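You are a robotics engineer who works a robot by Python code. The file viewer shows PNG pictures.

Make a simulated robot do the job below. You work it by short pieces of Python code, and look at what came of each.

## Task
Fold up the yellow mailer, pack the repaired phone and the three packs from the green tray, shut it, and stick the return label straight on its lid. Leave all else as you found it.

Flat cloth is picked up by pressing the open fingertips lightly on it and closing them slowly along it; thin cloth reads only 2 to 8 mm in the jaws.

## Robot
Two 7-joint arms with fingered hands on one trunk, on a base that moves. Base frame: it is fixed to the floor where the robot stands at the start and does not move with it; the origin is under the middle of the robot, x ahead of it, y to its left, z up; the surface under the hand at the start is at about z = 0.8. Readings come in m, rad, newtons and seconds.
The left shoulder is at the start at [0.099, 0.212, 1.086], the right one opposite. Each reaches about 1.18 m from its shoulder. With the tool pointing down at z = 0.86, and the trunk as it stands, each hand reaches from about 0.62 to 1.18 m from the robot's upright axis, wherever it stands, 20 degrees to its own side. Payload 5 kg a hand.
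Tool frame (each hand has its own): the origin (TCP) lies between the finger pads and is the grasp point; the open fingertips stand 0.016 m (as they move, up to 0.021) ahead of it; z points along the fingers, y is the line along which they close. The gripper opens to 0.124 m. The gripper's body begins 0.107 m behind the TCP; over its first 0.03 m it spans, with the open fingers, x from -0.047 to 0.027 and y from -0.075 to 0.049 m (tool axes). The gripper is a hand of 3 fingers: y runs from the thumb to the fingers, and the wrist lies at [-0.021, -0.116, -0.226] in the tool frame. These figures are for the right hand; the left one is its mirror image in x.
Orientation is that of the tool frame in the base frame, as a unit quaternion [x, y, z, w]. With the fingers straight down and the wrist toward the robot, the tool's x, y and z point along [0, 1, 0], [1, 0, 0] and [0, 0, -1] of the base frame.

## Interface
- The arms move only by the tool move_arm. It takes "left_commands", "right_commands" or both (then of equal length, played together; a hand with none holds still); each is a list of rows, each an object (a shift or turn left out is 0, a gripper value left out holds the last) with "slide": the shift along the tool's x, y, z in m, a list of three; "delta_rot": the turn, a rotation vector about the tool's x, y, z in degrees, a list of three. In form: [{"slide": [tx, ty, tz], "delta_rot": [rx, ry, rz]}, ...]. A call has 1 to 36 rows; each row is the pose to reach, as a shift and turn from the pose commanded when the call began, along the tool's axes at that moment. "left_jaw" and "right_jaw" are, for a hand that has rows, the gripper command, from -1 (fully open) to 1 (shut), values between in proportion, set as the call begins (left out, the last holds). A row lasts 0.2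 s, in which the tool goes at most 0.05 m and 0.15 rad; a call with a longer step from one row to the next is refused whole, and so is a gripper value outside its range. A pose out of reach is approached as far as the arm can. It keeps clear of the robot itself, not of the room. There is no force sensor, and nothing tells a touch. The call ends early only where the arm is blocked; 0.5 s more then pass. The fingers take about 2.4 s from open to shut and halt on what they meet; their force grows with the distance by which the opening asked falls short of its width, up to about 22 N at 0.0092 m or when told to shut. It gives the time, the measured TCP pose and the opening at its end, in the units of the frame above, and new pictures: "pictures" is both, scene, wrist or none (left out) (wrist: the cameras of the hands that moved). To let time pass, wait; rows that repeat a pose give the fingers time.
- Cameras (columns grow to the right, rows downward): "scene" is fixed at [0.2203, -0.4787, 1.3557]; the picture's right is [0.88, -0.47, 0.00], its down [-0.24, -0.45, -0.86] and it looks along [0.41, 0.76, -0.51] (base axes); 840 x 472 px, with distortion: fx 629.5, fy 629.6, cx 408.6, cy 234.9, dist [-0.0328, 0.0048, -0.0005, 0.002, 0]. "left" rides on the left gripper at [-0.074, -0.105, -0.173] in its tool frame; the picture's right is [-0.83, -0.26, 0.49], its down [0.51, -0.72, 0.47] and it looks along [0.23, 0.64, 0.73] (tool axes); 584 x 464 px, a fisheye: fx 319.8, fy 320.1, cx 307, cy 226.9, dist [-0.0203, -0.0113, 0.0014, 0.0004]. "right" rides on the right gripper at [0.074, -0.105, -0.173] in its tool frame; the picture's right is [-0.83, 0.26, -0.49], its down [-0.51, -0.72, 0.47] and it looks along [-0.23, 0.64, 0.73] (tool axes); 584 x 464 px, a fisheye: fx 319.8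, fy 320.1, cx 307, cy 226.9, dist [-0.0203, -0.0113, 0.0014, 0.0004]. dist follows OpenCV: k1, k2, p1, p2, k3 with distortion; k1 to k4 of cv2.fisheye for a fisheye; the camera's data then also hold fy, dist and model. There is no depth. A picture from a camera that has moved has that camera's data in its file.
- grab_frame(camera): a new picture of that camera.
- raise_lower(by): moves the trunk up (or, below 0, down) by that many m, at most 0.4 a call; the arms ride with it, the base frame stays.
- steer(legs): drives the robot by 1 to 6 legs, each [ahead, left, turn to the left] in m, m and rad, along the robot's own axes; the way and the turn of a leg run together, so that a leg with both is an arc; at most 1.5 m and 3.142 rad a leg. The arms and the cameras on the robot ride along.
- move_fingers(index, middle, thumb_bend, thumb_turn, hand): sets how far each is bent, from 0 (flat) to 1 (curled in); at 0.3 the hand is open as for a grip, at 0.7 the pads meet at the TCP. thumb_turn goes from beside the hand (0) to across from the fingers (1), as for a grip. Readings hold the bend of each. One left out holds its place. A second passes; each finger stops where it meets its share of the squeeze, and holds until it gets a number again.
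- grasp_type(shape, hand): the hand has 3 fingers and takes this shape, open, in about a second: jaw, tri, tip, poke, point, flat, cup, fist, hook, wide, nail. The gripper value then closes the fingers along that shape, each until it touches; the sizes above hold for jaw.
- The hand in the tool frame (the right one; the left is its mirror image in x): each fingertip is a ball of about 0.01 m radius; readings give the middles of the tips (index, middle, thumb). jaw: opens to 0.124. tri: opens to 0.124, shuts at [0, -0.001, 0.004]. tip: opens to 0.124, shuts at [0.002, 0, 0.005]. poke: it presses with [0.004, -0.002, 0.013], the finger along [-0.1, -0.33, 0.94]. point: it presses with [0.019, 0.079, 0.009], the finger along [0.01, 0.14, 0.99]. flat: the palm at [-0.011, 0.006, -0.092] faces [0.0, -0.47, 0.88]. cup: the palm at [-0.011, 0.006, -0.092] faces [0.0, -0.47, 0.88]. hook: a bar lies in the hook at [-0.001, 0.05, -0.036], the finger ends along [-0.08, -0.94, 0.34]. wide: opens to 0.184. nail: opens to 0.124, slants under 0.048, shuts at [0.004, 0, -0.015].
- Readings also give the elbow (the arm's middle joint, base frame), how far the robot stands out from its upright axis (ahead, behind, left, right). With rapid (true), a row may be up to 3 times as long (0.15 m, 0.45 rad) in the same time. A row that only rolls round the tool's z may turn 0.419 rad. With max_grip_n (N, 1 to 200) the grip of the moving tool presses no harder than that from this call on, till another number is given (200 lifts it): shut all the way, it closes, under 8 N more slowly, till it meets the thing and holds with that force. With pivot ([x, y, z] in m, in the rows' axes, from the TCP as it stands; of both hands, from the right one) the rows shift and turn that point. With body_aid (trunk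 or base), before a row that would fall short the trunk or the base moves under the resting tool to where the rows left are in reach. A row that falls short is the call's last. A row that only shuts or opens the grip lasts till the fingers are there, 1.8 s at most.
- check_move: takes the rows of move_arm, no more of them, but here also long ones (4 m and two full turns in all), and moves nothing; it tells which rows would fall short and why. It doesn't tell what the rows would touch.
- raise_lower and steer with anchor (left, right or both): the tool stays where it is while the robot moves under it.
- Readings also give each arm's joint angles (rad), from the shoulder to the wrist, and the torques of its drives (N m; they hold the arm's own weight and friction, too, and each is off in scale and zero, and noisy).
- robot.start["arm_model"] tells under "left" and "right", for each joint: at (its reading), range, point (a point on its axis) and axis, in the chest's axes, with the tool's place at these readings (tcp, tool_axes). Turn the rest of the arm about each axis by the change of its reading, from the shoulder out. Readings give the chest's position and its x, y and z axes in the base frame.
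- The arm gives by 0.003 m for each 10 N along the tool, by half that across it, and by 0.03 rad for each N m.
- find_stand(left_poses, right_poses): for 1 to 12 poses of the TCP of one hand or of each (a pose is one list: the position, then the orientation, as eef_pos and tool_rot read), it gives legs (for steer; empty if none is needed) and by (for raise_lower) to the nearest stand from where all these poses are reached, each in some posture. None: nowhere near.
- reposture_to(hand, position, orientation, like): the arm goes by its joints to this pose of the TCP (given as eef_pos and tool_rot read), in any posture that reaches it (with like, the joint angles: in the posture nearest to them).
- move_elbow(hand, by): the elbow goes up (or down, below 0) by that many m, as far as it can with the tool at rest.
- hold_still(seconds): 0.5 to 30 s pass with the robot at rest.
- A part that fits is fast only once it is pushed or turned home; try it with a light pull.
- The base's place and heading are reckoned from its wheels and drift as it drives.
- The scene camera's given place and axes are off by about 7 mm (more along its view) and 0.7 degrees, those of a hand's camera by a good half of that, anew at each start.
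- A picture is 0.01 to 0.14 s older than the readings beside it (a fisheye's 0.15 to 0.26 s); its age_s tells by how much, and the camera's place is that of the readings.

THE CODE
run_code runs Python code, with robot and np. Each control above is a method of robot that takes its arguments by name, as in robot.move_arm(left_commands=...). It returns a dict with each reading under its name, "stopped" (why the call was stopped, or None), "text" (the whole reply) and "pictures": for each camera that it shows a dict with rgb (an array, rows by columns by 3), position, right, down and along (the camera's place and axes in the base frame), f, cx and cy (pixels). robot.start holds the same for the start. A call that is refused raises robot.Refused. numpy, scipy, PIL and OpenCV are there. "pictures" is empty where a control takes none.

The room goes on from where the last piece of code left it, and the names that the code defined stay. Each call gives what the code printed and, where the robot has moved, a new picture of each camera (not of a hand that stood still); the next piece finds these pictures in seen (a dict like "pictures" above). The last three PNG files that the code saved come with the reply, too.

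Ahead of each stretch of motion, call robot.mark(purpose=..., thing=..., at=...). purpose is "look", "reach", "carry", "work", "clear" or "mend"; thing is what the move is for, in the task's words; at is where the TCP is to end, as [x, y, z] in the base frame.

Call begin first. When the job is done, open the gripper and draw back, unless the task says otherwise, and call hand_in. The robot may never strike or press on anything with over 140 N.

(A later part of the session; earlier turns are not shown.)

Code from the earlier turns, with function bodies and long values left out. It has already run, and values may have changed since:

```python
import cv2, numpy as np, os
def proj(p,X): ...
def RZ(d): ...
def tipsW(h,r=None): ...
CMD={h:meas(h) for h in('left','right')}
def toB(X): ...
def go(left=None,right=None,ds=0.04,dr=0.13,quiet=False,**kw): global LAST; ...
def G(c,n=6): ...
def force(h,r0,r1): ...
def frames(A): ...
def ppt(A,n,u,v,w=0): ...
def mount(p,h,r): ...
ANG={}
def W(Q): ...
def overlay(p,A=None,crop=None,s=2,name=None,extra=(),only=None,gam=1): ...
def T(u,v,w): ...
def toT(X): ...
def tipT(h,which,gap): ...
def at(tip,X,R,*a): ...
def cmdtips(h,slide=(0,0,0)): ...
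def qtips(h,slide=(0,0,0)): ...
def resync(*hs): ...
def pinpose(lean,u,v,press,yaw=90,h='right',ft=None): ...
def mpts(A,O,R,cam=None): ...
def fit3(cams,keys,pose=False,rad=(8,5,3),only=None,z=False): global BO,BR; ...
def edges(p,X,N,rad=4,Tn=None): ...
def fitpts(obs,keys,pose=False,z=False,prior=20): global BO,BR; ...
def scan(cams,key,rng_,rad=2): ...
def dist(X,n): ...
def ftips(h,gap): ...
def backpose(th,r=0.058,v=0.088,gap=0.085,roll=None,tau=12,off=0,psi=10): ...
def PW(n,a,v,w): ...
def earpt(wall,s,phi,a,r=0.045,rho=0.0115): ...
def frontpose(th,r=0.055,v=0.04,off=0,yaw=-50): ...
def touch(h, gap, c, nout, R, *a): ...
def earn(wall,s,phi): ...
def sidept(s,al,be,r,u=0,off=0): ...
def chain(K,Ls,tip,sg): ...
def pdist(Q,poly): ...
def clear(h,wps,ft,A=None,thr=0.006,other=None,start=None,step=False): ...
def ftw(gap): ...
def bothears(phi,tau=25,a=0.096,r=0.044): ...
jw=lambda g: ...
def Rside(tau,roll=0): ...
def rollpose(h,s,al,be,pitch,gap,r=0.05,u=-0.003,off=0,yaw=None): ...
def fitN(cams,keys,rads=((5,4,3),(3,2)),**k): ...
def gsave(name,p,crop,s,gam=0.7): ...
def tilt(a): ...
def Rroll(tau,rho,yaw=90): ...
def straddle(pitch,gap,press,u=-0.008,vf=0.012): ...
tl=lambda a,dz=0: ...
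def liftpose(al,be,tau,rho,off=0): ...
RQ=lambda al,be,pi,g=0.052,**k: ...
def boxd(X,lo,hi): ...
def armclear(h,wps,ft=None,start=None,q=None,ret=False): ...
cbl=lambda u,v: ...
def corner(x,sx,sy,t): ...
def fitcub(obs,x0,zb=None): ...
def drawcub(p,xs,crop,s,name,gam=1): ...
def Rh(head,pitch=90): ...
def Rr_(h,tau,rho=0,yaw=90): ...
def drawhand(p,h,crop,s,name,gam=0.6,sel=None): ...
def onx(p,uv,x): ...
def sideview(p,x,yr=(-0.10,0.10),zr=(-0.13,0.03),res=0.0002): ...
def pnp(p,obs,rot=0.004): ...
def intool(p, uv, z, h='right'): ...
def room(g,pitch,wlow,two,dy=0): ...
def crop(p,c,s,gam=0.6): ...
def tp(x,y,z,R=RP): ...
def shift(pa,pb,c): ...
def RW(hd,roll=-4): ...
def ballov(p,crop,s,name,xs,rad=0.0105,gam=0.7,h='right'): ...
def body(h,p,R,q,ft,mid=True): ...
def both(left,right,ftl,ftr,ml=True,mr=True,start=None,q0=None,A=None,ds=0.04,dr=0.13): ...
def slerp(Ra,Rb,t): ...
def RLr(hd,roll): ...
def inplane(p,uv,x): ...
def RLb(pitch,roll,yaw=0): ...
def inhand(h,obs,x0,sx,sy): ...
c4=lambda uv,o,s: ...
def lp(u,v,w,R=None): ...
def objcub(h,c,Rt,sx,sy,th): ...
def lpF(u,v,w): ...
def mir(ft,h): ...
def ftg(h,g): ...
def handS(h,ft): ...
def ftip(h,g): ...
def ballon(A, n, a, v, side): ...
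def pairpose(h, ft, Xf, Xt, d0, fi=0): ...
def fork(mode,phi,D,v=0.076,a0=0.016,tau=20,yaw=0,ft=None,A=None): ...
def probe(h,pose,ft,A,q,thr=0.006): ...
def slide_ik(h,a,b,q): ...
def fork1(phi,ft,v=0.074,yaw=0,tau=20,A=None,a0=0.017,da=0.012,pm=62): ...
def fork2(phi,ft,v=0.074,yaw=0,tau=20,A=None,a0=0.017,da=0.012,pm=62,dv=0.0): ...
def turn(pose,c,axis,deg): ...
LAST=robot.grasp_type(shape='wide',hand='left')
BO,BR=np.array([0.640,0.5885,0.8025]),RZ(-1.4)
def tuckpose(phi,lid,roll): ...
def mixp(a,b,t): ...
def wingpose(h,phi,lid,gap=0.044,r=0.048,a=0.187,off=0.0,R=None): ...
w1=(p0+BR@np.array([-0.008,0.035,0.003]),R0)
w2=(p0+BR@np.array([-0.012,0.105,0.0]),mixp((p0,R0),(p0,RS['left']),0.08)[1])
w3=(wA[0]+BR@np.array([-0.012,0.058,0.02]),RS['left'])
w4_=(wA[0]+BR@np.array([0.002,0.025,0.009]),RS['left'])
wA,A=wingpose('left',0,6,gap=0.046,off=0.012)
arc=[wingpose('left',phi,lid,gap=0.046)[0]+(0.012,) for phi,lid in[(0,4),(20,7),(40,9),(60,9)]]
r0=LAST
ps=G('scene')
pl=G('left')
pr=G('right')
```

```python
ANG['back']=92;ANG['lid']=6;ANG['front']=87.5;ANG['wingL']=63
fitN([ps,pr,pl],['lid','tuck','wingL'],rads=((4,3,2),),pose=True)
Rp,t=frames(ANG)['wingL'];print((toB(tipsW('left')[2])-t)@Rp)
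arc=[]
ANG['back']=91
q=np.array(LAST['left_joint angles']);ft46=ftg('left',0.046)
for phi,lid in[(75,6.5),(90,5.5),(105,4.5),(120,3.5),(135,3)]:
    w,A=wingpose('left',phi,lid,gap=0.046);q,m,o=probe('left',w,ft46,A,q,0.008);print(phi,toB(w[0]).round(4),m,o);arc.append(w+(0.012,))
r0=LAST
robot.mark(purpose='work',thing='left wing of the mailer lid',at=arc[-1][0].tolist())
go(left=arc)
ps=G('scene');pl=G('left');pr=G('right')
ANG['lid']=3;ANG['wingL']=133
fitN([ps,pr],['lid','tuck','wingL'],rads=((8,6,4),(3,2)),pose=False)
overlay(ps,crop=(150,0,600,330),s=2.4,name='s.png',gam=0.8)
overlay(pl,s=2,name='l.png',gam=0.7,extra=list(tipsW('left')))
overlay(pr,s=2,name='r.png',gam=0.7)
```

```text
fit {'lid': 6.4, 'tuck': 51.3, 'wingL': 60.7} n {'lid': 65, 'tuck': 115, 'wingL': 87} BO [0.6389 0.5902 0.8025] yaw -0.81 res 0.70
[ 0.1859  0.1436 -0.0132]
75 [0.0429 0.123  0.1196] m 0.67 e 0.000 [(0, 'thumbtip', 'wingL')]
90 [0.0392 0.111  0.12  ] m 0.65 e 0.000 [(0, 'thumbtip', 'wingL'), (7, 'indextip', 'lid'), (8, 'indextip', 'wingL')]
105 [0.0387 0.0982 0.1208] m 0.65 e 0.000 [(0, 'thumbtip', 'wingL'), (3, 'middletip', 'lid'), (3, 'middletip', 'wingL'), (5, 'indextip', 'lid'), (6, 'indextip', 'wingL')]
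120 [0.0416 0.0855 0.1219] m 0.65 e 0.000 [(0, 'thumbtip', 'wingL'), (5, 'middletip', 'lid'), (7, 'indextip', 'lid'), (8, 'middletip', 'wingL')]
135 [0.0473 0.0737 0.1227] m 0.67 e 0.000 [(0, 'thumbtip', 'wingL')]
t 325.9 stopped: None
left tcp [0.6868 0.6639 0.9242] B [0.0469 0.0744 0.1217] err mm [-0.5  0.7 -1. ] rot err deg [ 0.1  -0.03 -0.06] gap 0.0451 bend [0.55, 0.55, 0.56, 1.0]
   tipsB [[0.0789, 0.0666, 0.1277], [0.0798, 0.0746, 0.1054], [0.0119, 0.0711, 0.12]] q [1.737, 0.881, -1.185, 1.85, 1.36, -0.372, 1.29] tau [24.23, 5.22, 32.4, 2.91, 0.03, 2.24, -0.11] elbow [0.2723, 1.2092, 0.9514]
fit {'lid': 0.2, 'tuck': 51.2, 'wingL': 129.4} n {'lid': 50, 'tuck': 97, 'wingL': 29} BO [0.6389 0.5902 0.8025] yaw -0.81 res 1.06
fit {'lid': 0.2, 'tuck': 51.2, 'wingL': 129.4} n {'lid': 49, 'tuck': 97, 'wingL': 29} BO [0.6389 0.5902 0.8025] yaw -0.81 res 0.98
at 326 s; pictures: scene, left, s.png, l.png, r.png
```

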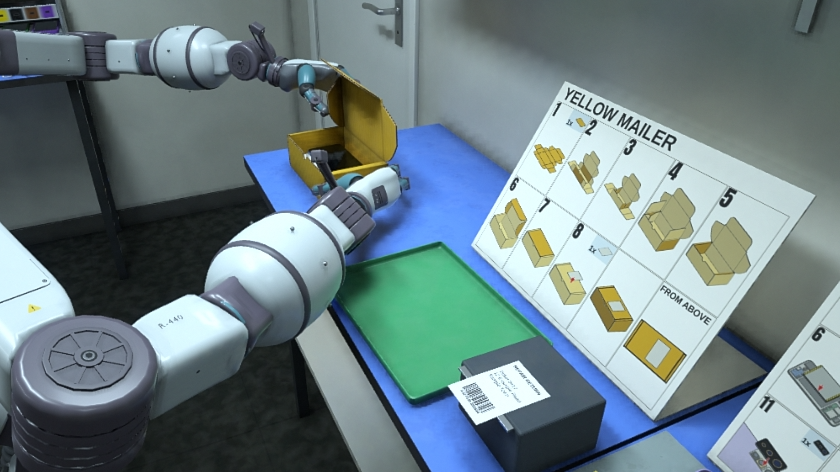

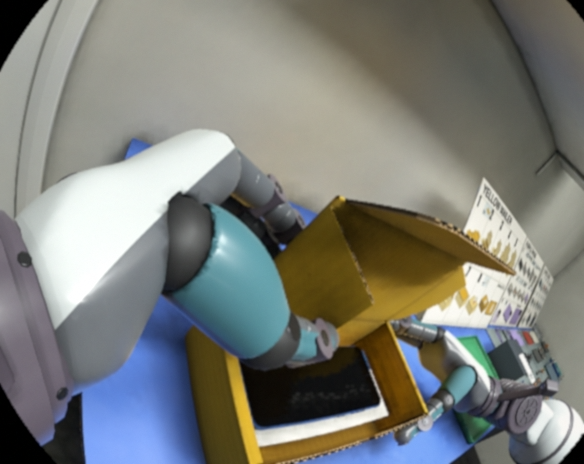

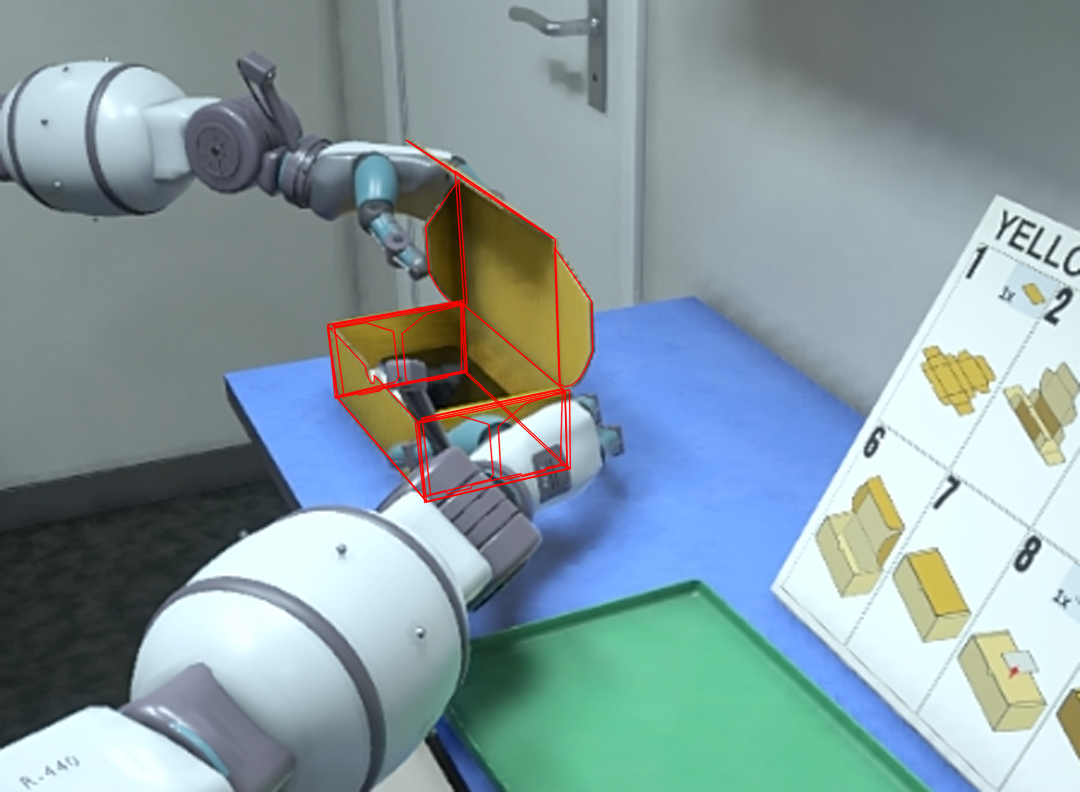

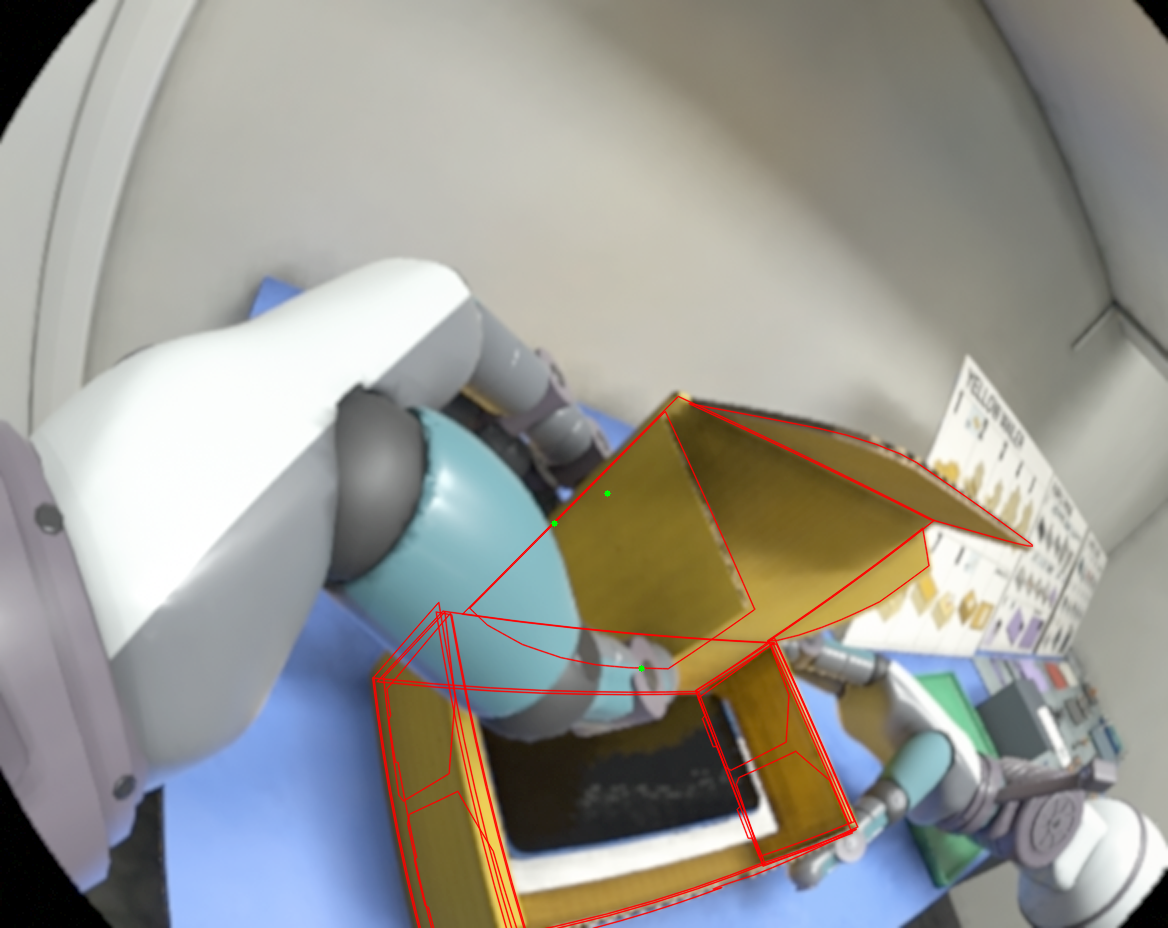

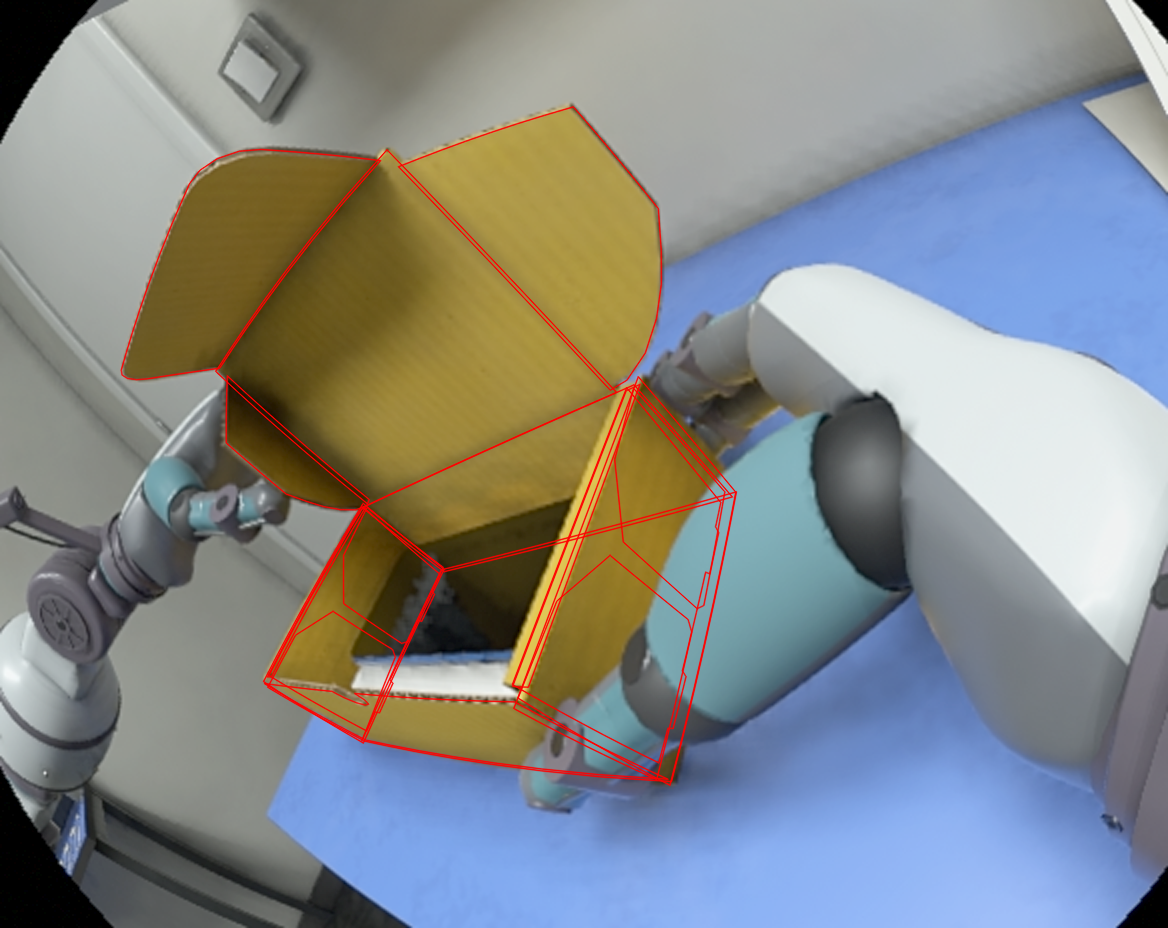

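```python
ANG['front']=89
fitN([ps,pr,pl],['lid','tuck','wingL'],rads=((4,3,2),),pose=True)
Rp,t=frames(ANG)['wingL'];xw=(toB(tipsW('left')[2])-t)@Rp;print(xw)
arc=[];q=np.array(LAST['left_joint angles'])
for phi,lid in[(147,-0.5),(160,-1)]:
    w,A=wingpose('left',phi,lid,gap=0.046,r=0.048,off=-0.001);q,m,o=probe('left',w,ft46,A,q,0.008);print(phi,toB(w[0]).round(4),m,o);arc.append(w+(0.012,))
r0=LAST
robot.mark(purpose='work',thing='left wing of the mailer lid',at=arc[-1][0].tolist())
go(left=arc)
ps=G('scene');pl=G('left');pr=G('right')
ANG['lid']=-1;ANG['wingL']=157
fitN([ps,pr,pl],['lid','tuck','wingL'],rads=((8,6,4),(3,2)),pose=False)
overlay(ps,crop=(150,0,600,330),s=2.4,name='s.png',gam=0.8)
overlay(pl,s=2,name='l.png',gam=0.7,extra=list(tipsW('left')))
overlay(pr,s=2,name='r.png',gam=0.7)
```

```text
fit {'lid': 0.2, 'tuck': 50.8, 'wingL': 127.4} n {'lid': 72, 'tuck': 97, 'wingL': 42} BO [0.6395 0.5907 0.8025] yaw -1.93 res 0.64
[ 0.1837  0.1504 -0.0111]
147 [0.0577 0.0656 0.1254] m 0.70 e 0.000 [(-1, 'thumbtip', 'wingL')]
160 [0.0669 0.0586 0.1258] m 0.72 e 0.000 [(-1, 'thumbtip', 'wingL')]
t 327.0 stopped: None
left tcp [0.7073 0.647  0.9274] B [0.0659 0.0586 0.1249] err mm [-1.   0.  -0.9] rot err deg [ 0.1  -0.03 -0.06] gap 0.0462 bend [0.55, 0.55, 0.55, 1.0]
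   tipsB [[0.098, 0.0514, 0.1309], [0.0988, 0.0595, 0.1086], [0.0322, 0.0554, 0.1238]] q [1.768, 0.827, -1.201, 1.791, 1.365, -0.379, 1.283] tau [25.13, 5.59, 32.76, 3.95, 0.07, 2.47, -0.14] elbow [0.2944, 1.1885, 0.9491]
fit {'lid': -3.6, 'tuck': 49.2, 'wingL': 172.5} n {'lid': 61, 'tuck': 79, 'wingL': 2} BO [0.6395 0.5907 0.8025] yaw -1.93 res 1.26
fit {'lid': -3.5, 'tuck': 49.2, 'wingL': 172.4} n {'lid': 50, 'tuck': 81, 'wingL': 1} BO [0.6395 0.5907 0.8025] yaw -1.93 res 0.97
at 327 s; pictures: scene, left, s.png, l.png, r.png
```

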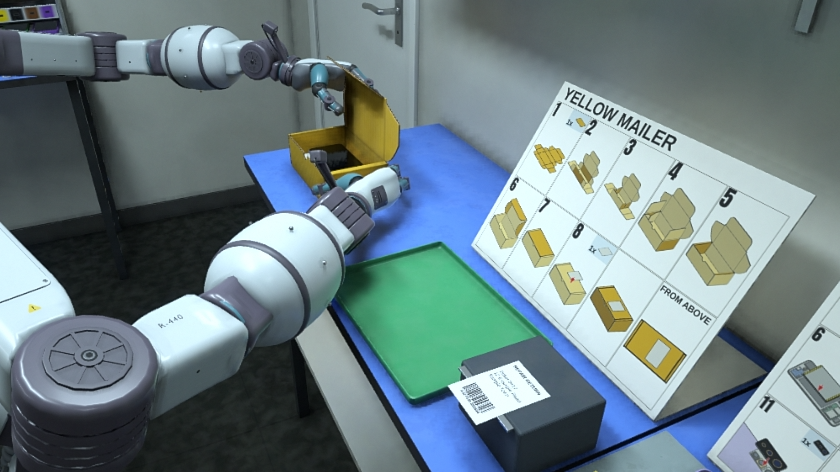

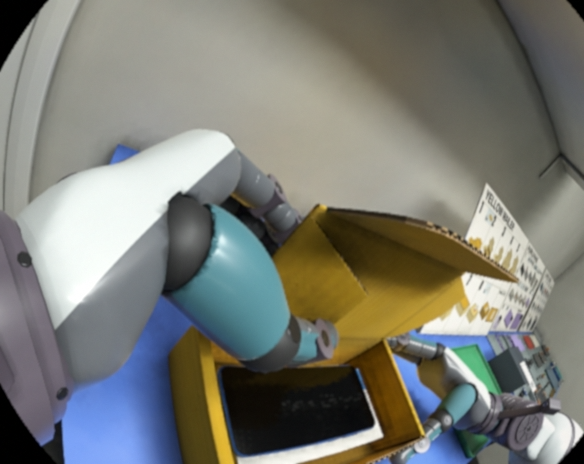

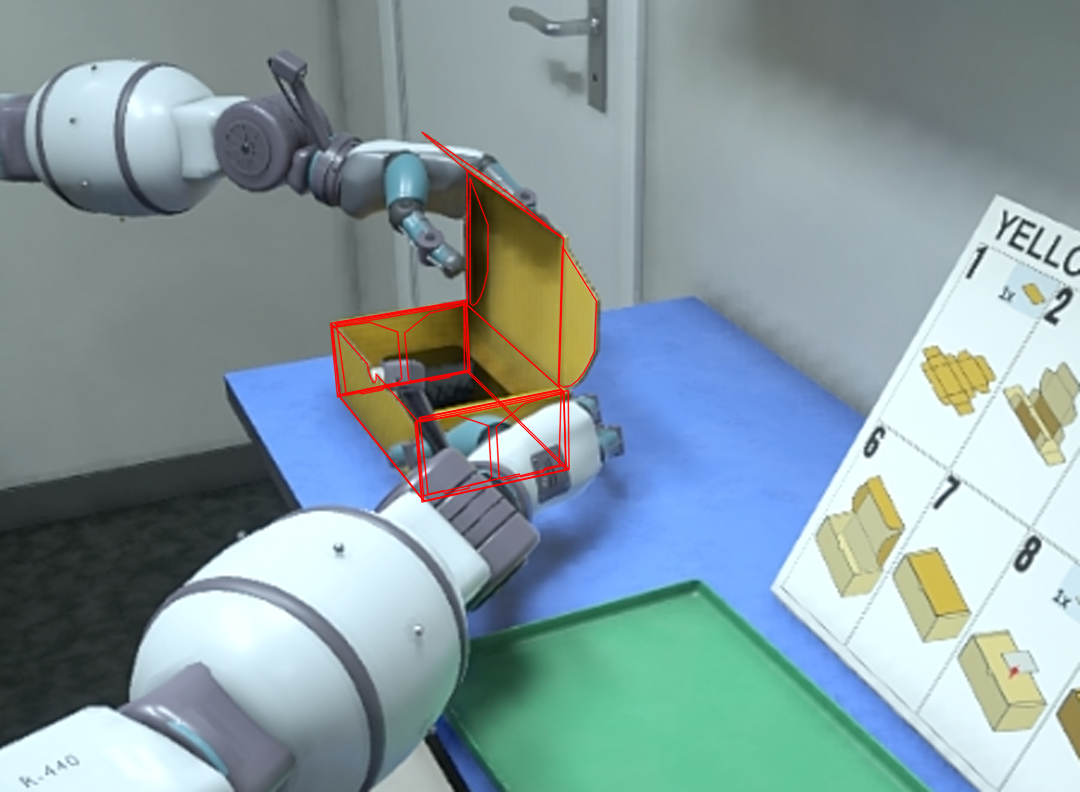

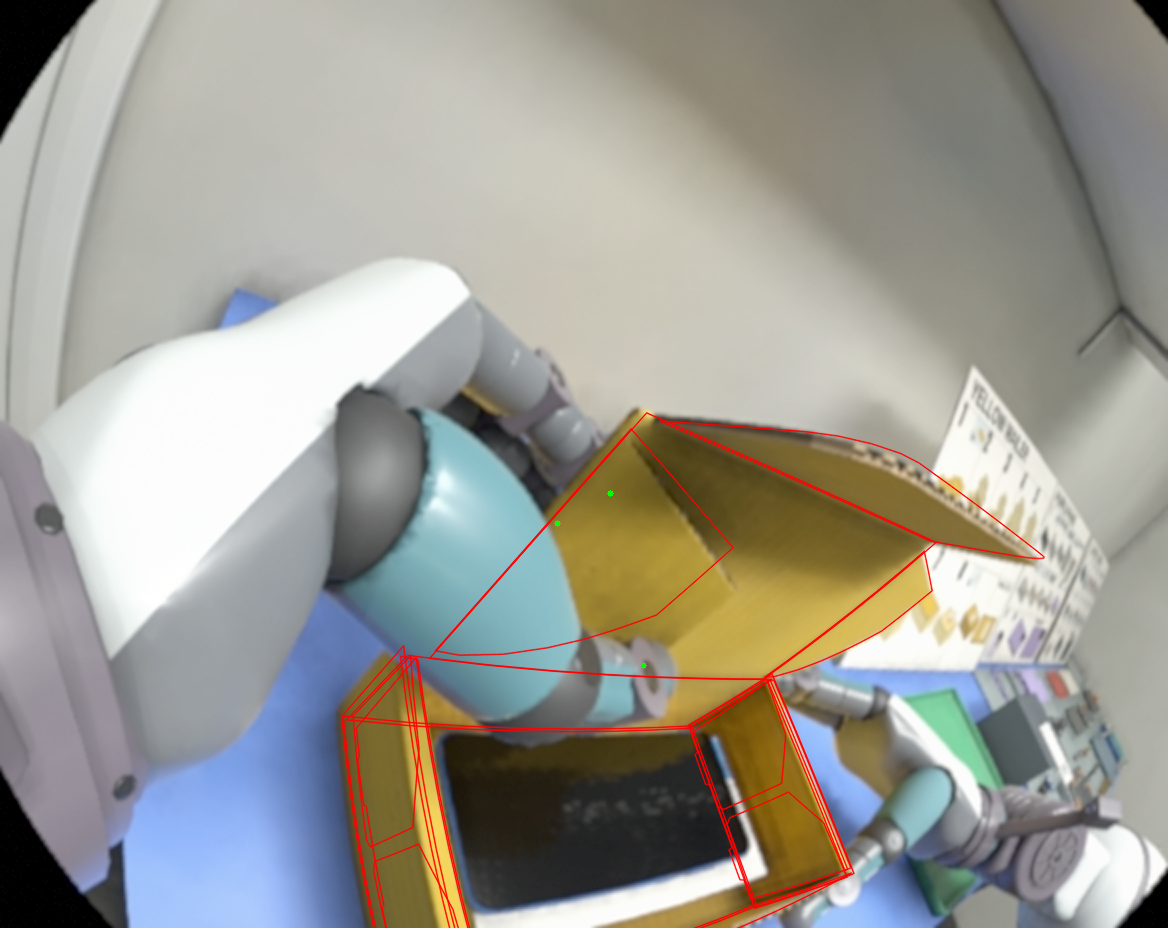

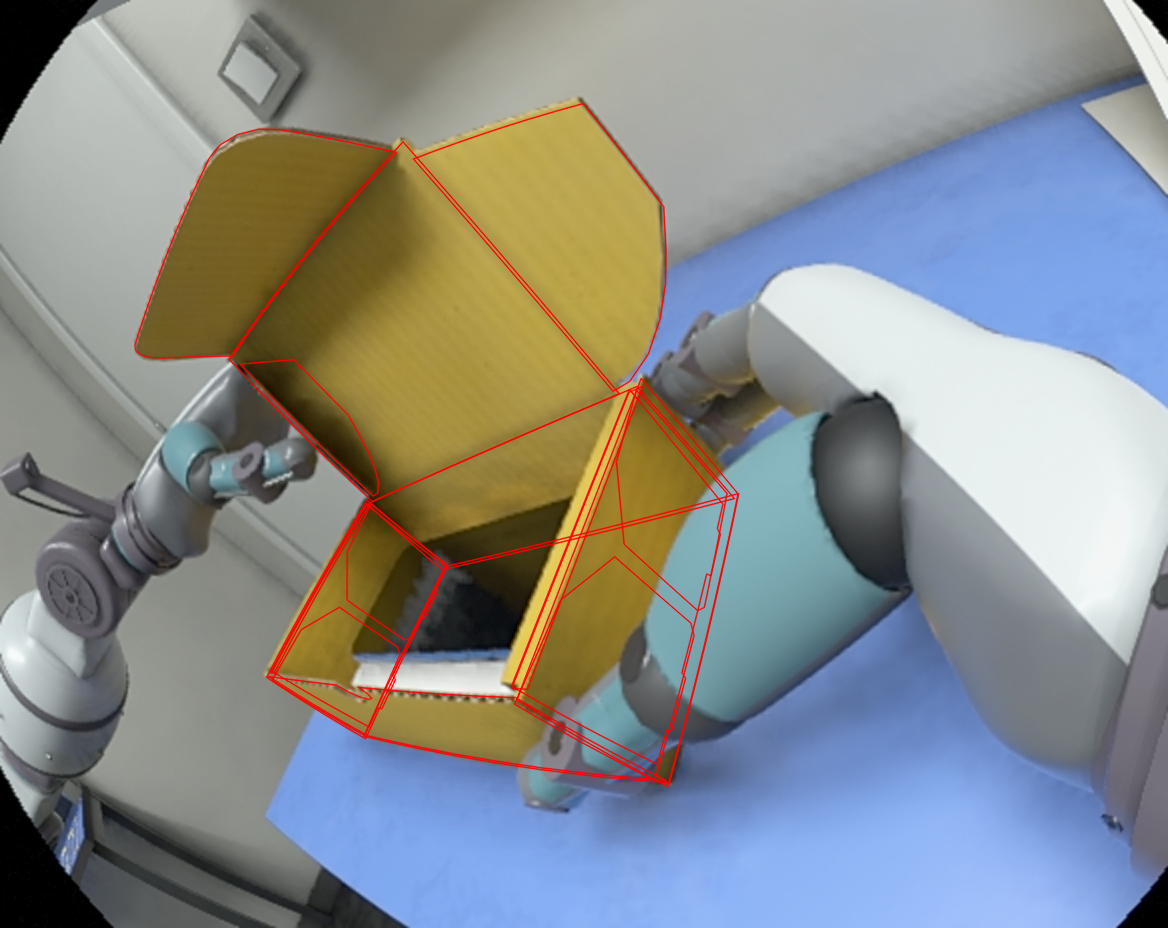

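```python
ANG['wingL']=150;ANG['lid']=-4;ANG['tuck']=51
fitN([ps,pr,pl],['lid','tuck'],rads=((6,4),(3,2)),pose=True)
for phi in (140,145,150,155,160):
    A=dict(ANG);A['wingL']=phi;print(phi,(proj(pl,W(ppt(A,'wingL',0.221,0.1565,-0.001)))*2+.5).round(0),(proj(pr,W(ppt(A,'wingL',0.221,0.1565,-0.001)))*2+.5).round(0))
fitN([ps,pr,pl],['wingL'],rads=((4,3,2),),pose=False)
Rp,t=frames(ANG)['wingL'];xw=(toB(tipsW('left')[2])-t)@Rp;print(xw)
overlay(pl,crop=(200,170,560,420),s=3.3,name='l.png',gam=0.7,extra=list(tipsW('left')))
gsave('r.png',pr,(70,150,230,290),6)
```

```text
fit {'lid': -4.0, 'tuck': 48.1} n {'lid': 64, 'tuck': 82} BO [0.6406 0.5922 0.8025] yaw -2.40 res 0.93
fit {'lid': -4.1, 'tuck': 47.8} n {'lid': 61, 'tuck': 71} BO [0.6406 0.5922 0.8025] yaw -2.43 res 0.71
140 [[742. 619.]] [[247. 409.]]
145 [[743. 608.]] [[254. 401.]]
150 [[743. 596.]] [[262. 393.]]
155 [[741. 585.]] [[269. 385.]]
160 [[739. 573.]] [[276. 377.]]
fit {'wingL': 113.0} n {'wingL': 9} BO [0.6406 0.5922 0.8025] yaw -2.43 res 0.71
[0.1848 0.1424 0.0247]
at 327 s; pictures: l.png, r.png
```

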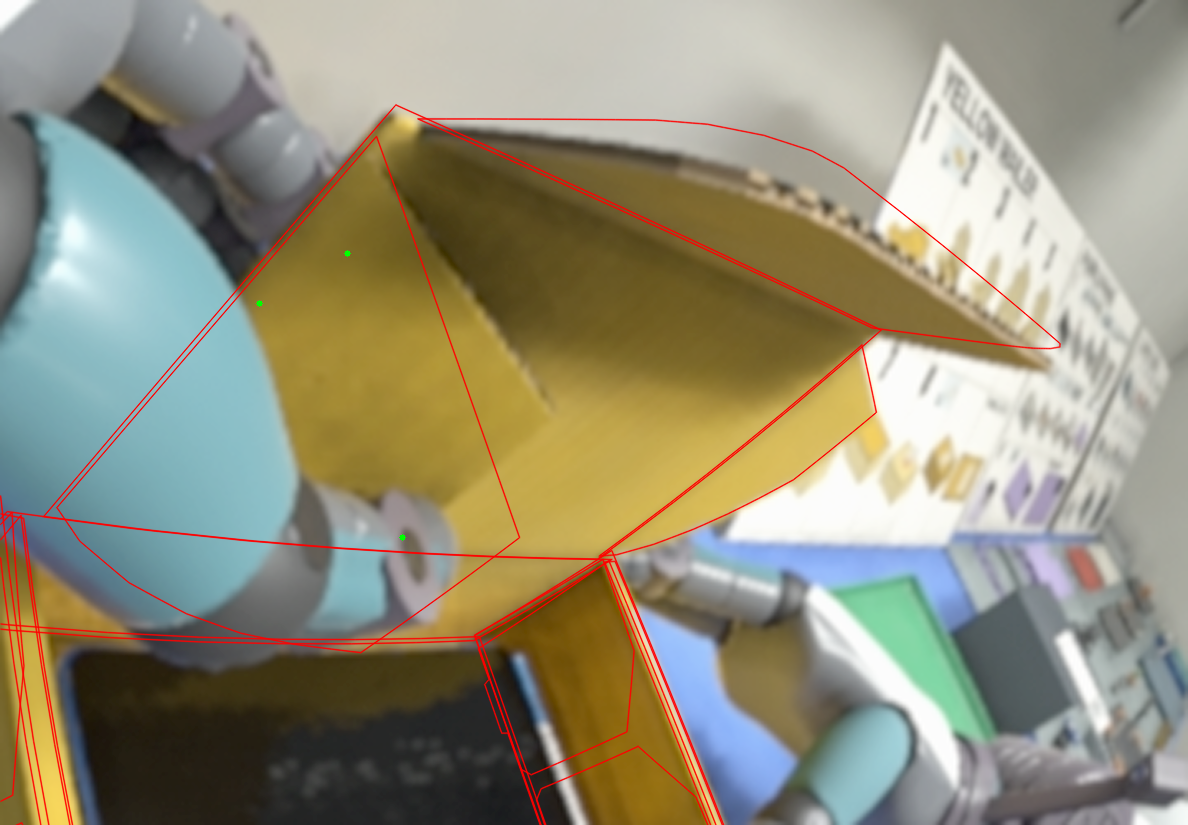

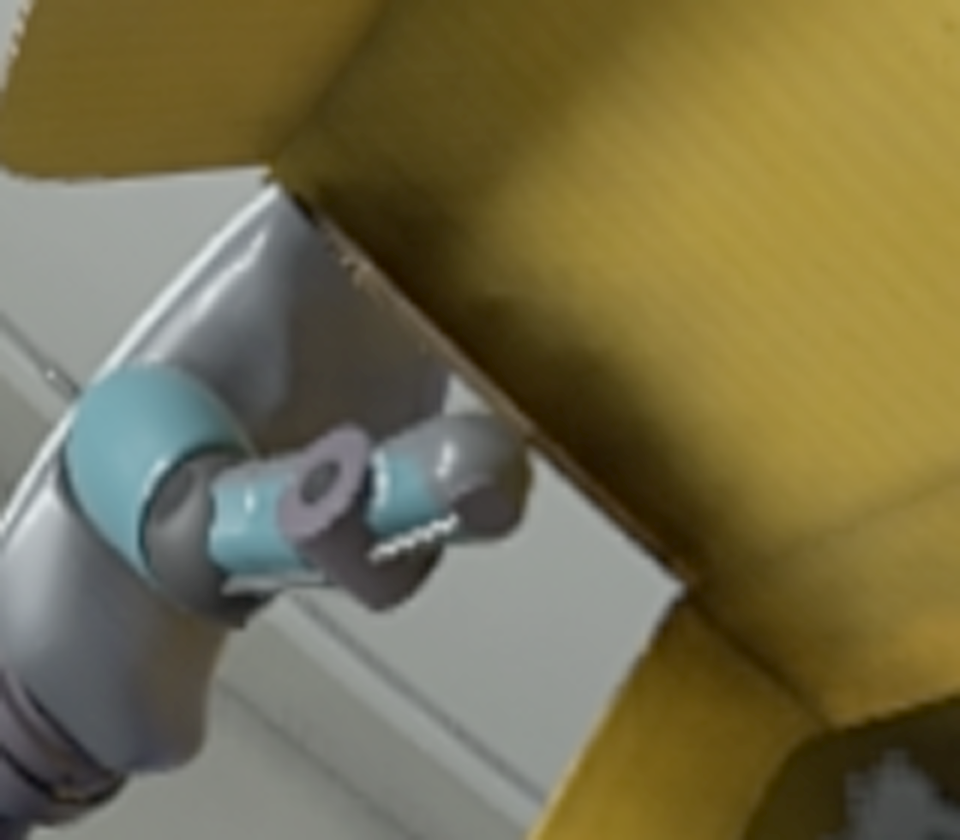

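```python
def setbox(x,y,yaw):
    global BO,BR
    BO=np.array([x,y,0.8025]);BR=RZ(yaw)
setbox(0.640,0.5895,-2.0);ANG['wingL']=152;ANG['tuck']=51;ANG['back']=90.5
p,R=CMD['left'];wE=(p+BR@np.array([0.0092,-0.0028,0.0]),R)
robot.mark(purpose='work',thing='left wing of the mailer lid',at=wE[0].tolist())
go(left=[wE+(0.01,)])
ps=G('scene');pl=G('left');pr=G('right')
ANG['wingL']=161
fitN([ps,pr],['lid','tuck'],rads=((6,4),(3,2)),pose=True)
for phi in (150,155,160,165):
    A=dict(ANG);A['wingL']=phi;print(phi,(proj(pl,W(ppt(A,'wingL',0.221,0.1565,-0.001)))*2+.5).round(0),(proj(pr,W(ppt(A,'wingL',0.221,0.1565,-0.001)))*2+.5).round(0))
overlay(pl,s=2,name='l.png',gam=0.7,only=['lid','wingL'])
overlay(pr,crop=(70,150,230,290),s=6,name='r.png',gam=0.6,only=['wingL'])
```

```text
t 327.7 stopped: None
left tcp [0.7172 0.6436 0.9278] B [0.0753 0.0568 0.1253] err mm [-0.2 -0.2 -0.5] rot err deg [ 0.1  -0.03 -0.06] gap 0.0458 bend [0.55, 0.55, 0.55, 1.0]
   tipsB [[0.1074, 0.0496, 0.1313], [0.1082, 0.0577, 0.109], [0.0417, 0.0531, 0.1235]] q [1.773, 0.808, -1.201, 1.763, 1.389, -0.38, 1.255] tau [25.97, 4.22, 32.83, 3.41, 0.11, 2.18, -0.14] elbow [0.3028, 1.1852, 0.9491]
fit {'lid': -2.9, 'tuck': 47.9} n {'lid': 85, 'tuck': 73} BO [0.6411 0.5921 0.8025] yaw -2.21 res 0.70
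fit {'lid': -2.9, 'tuck': 48.0} n {'lid': 81, 'tuck': 73} BO [0.6412 0.5923 0.8025] yaw -2.23 res 0.63
150 [[743. 627.]] [[262. 394.]]
155 [[742. 614.]] [[269. 386.]]
160 [[739. 601.]] [[276. 378.]]
165 [[736. 588.]] [[283. 370.]]
at 328 s; pictures: scene, left, l.png, r.png
```

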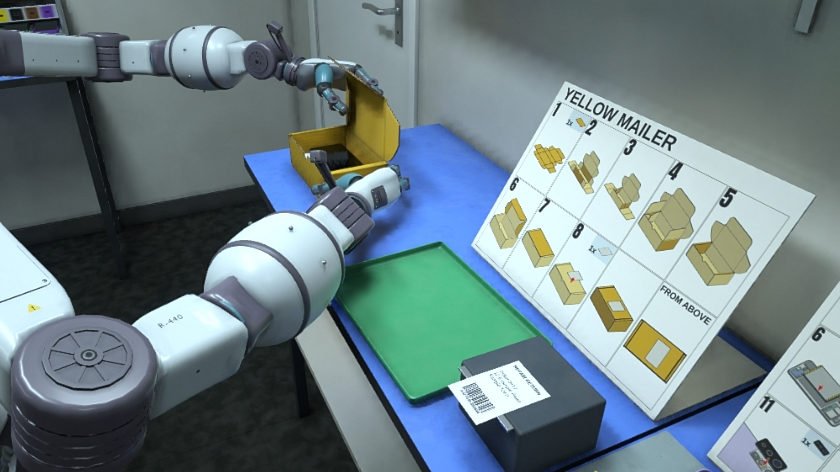

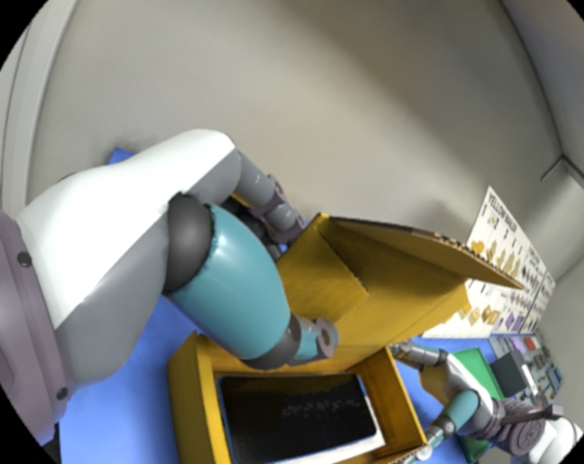

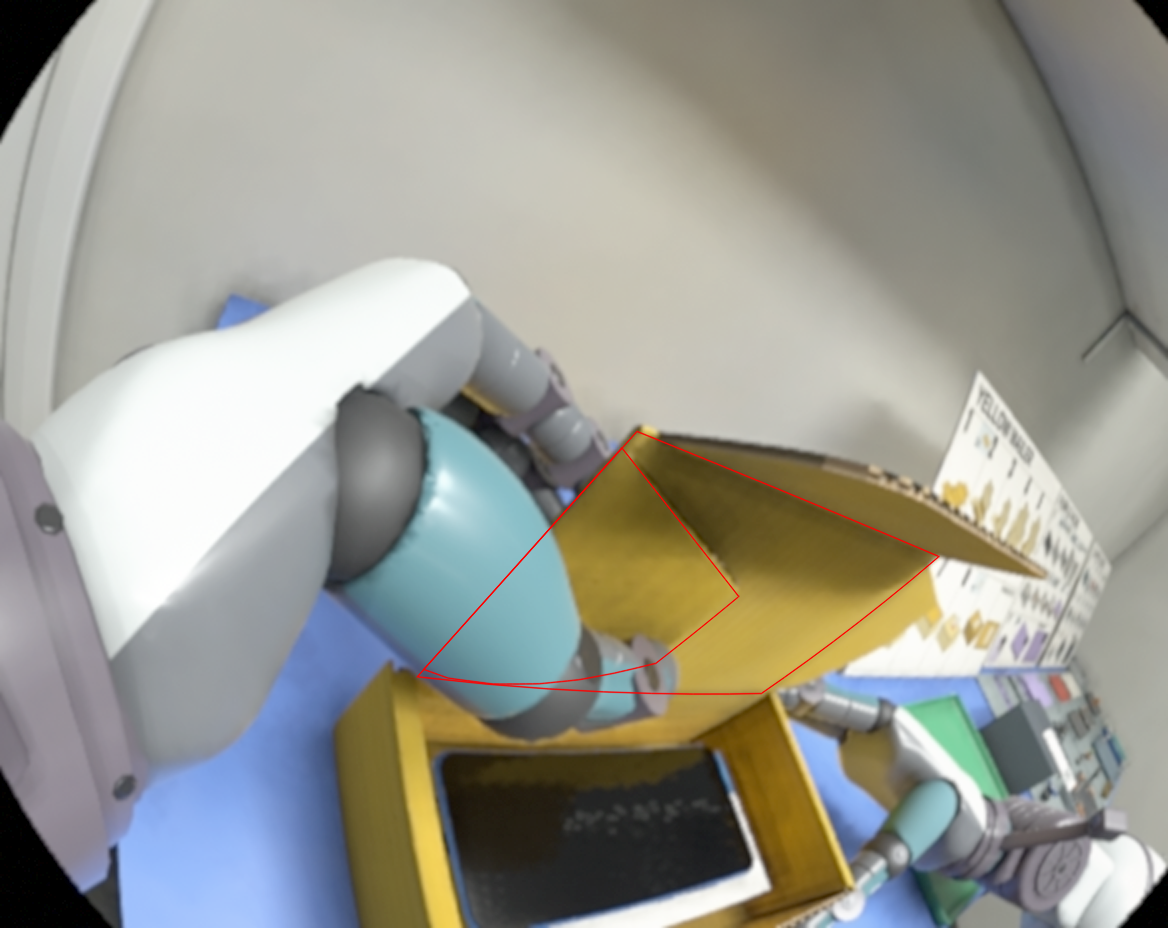

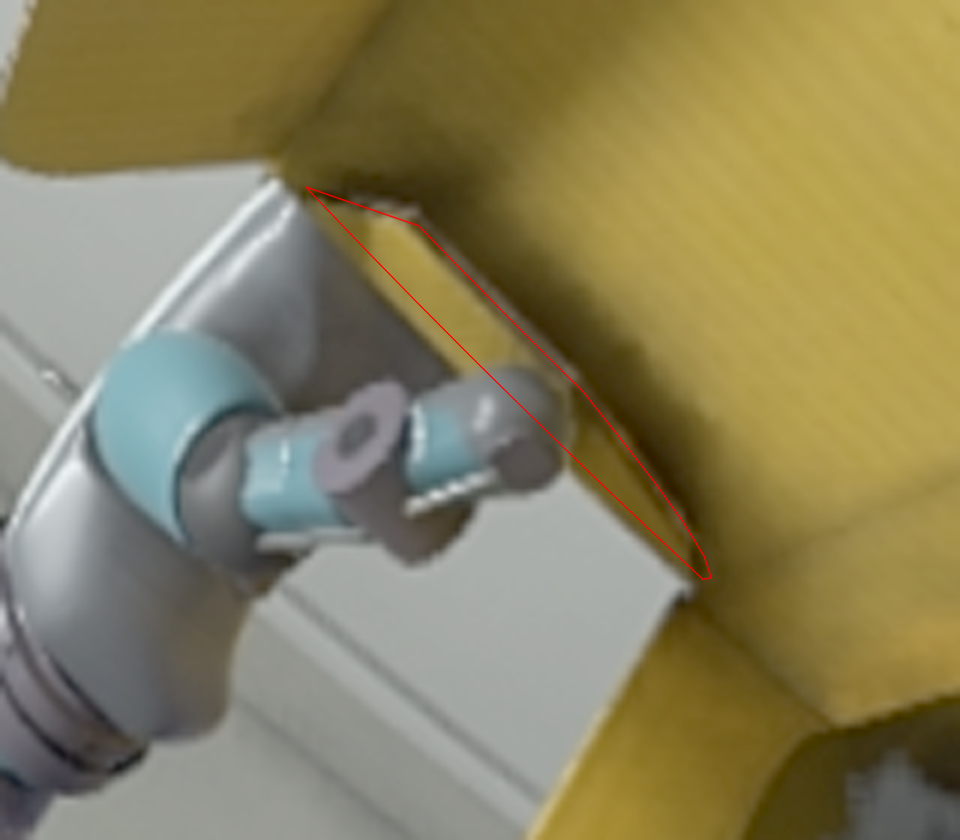

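```python
setbox(0.640,0.590,-1.8);ANG['back']=90.5
arc=[wingpose('left',phi,lid,gap=0.046,r=0.048,off=0.001)[0]+(0.02,) for phi,lid in[(147,-1),(130,0),(112,1),(95,1.5),(78,2),(62,2)]]
robot.mark(purpose='clear',thing='left wing of the mailer lid',at=arc[-1][0].tolist())
go(left=arc)
ps=G('scene');pl=G('left');pr=G('right')
ANG['lid']=1;ANG['wingL']=83;ANG['tuck']=51
fitN([ps,pr],['lid','tuck'],rads=((6,4),(3,2)),pose=True)
fitN([ps,pr,pl],['wingL'],rads=((8,6,4),(3,2)),pose=False)
overlay(ps,crop=(150,0,600,330),s=2.4,name='s.png',gam=0.8)
overlay(pl,s=2,name='l.png',gam=0.7,extra=list(tipsW('left')))
overlay(pr,s=2,name='r.png',gam=0.7)
```

```text
t 329.6 stopped: None
left tcp [0.7    0.7211 0.9261] B [0.0559 0.1329 0.1236] err mm [ 0.9 -0.8 -0.5] rot err deg [ 0.1  -0.03 -0.06] gap 0.0458 bend [0.55, 0.55, 0.55, 1.0]
   tipsB [[0.088, 0.1257, 0.1296], [0.0888, 0.1338, 0.1073], [0.02, 0.13, 0.1215]] q [1.71, 0.939, -1.138, 1.794, 1.67, -0.389, 0.97] tau [23.86, 7.48, 32.58, 2.13, 0.14, 2.41, -0.16] elbow [0.2538, 1.2287, 0.9541]
fit {'lid': -4.3, 'tuck': 50.9} n {'lid': 54, 'tuck': 72} BO [0.6435 0.5919 0.8025] yaw -3.11 res 0.64
fit {'lid': -4.2, 'tuck': 51.0} n {'lid': 52, 'tuck': 73} BO [0.6435 0.5919 0.8025] yaw -3.11 res 0.56
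fit {'wingL': 70.9} n {'wingL': 90} BO [0.6435 0.5919 0.8025] yaw -3.11 res 0.82
fit {'wingL': 70.7} n {'wingL': 90} BO [0.6435 0.5919 0.8025] yaw -3.11 res 0.66
at 330 s; pictures: scene, left, s.png, l.png, r.png
```

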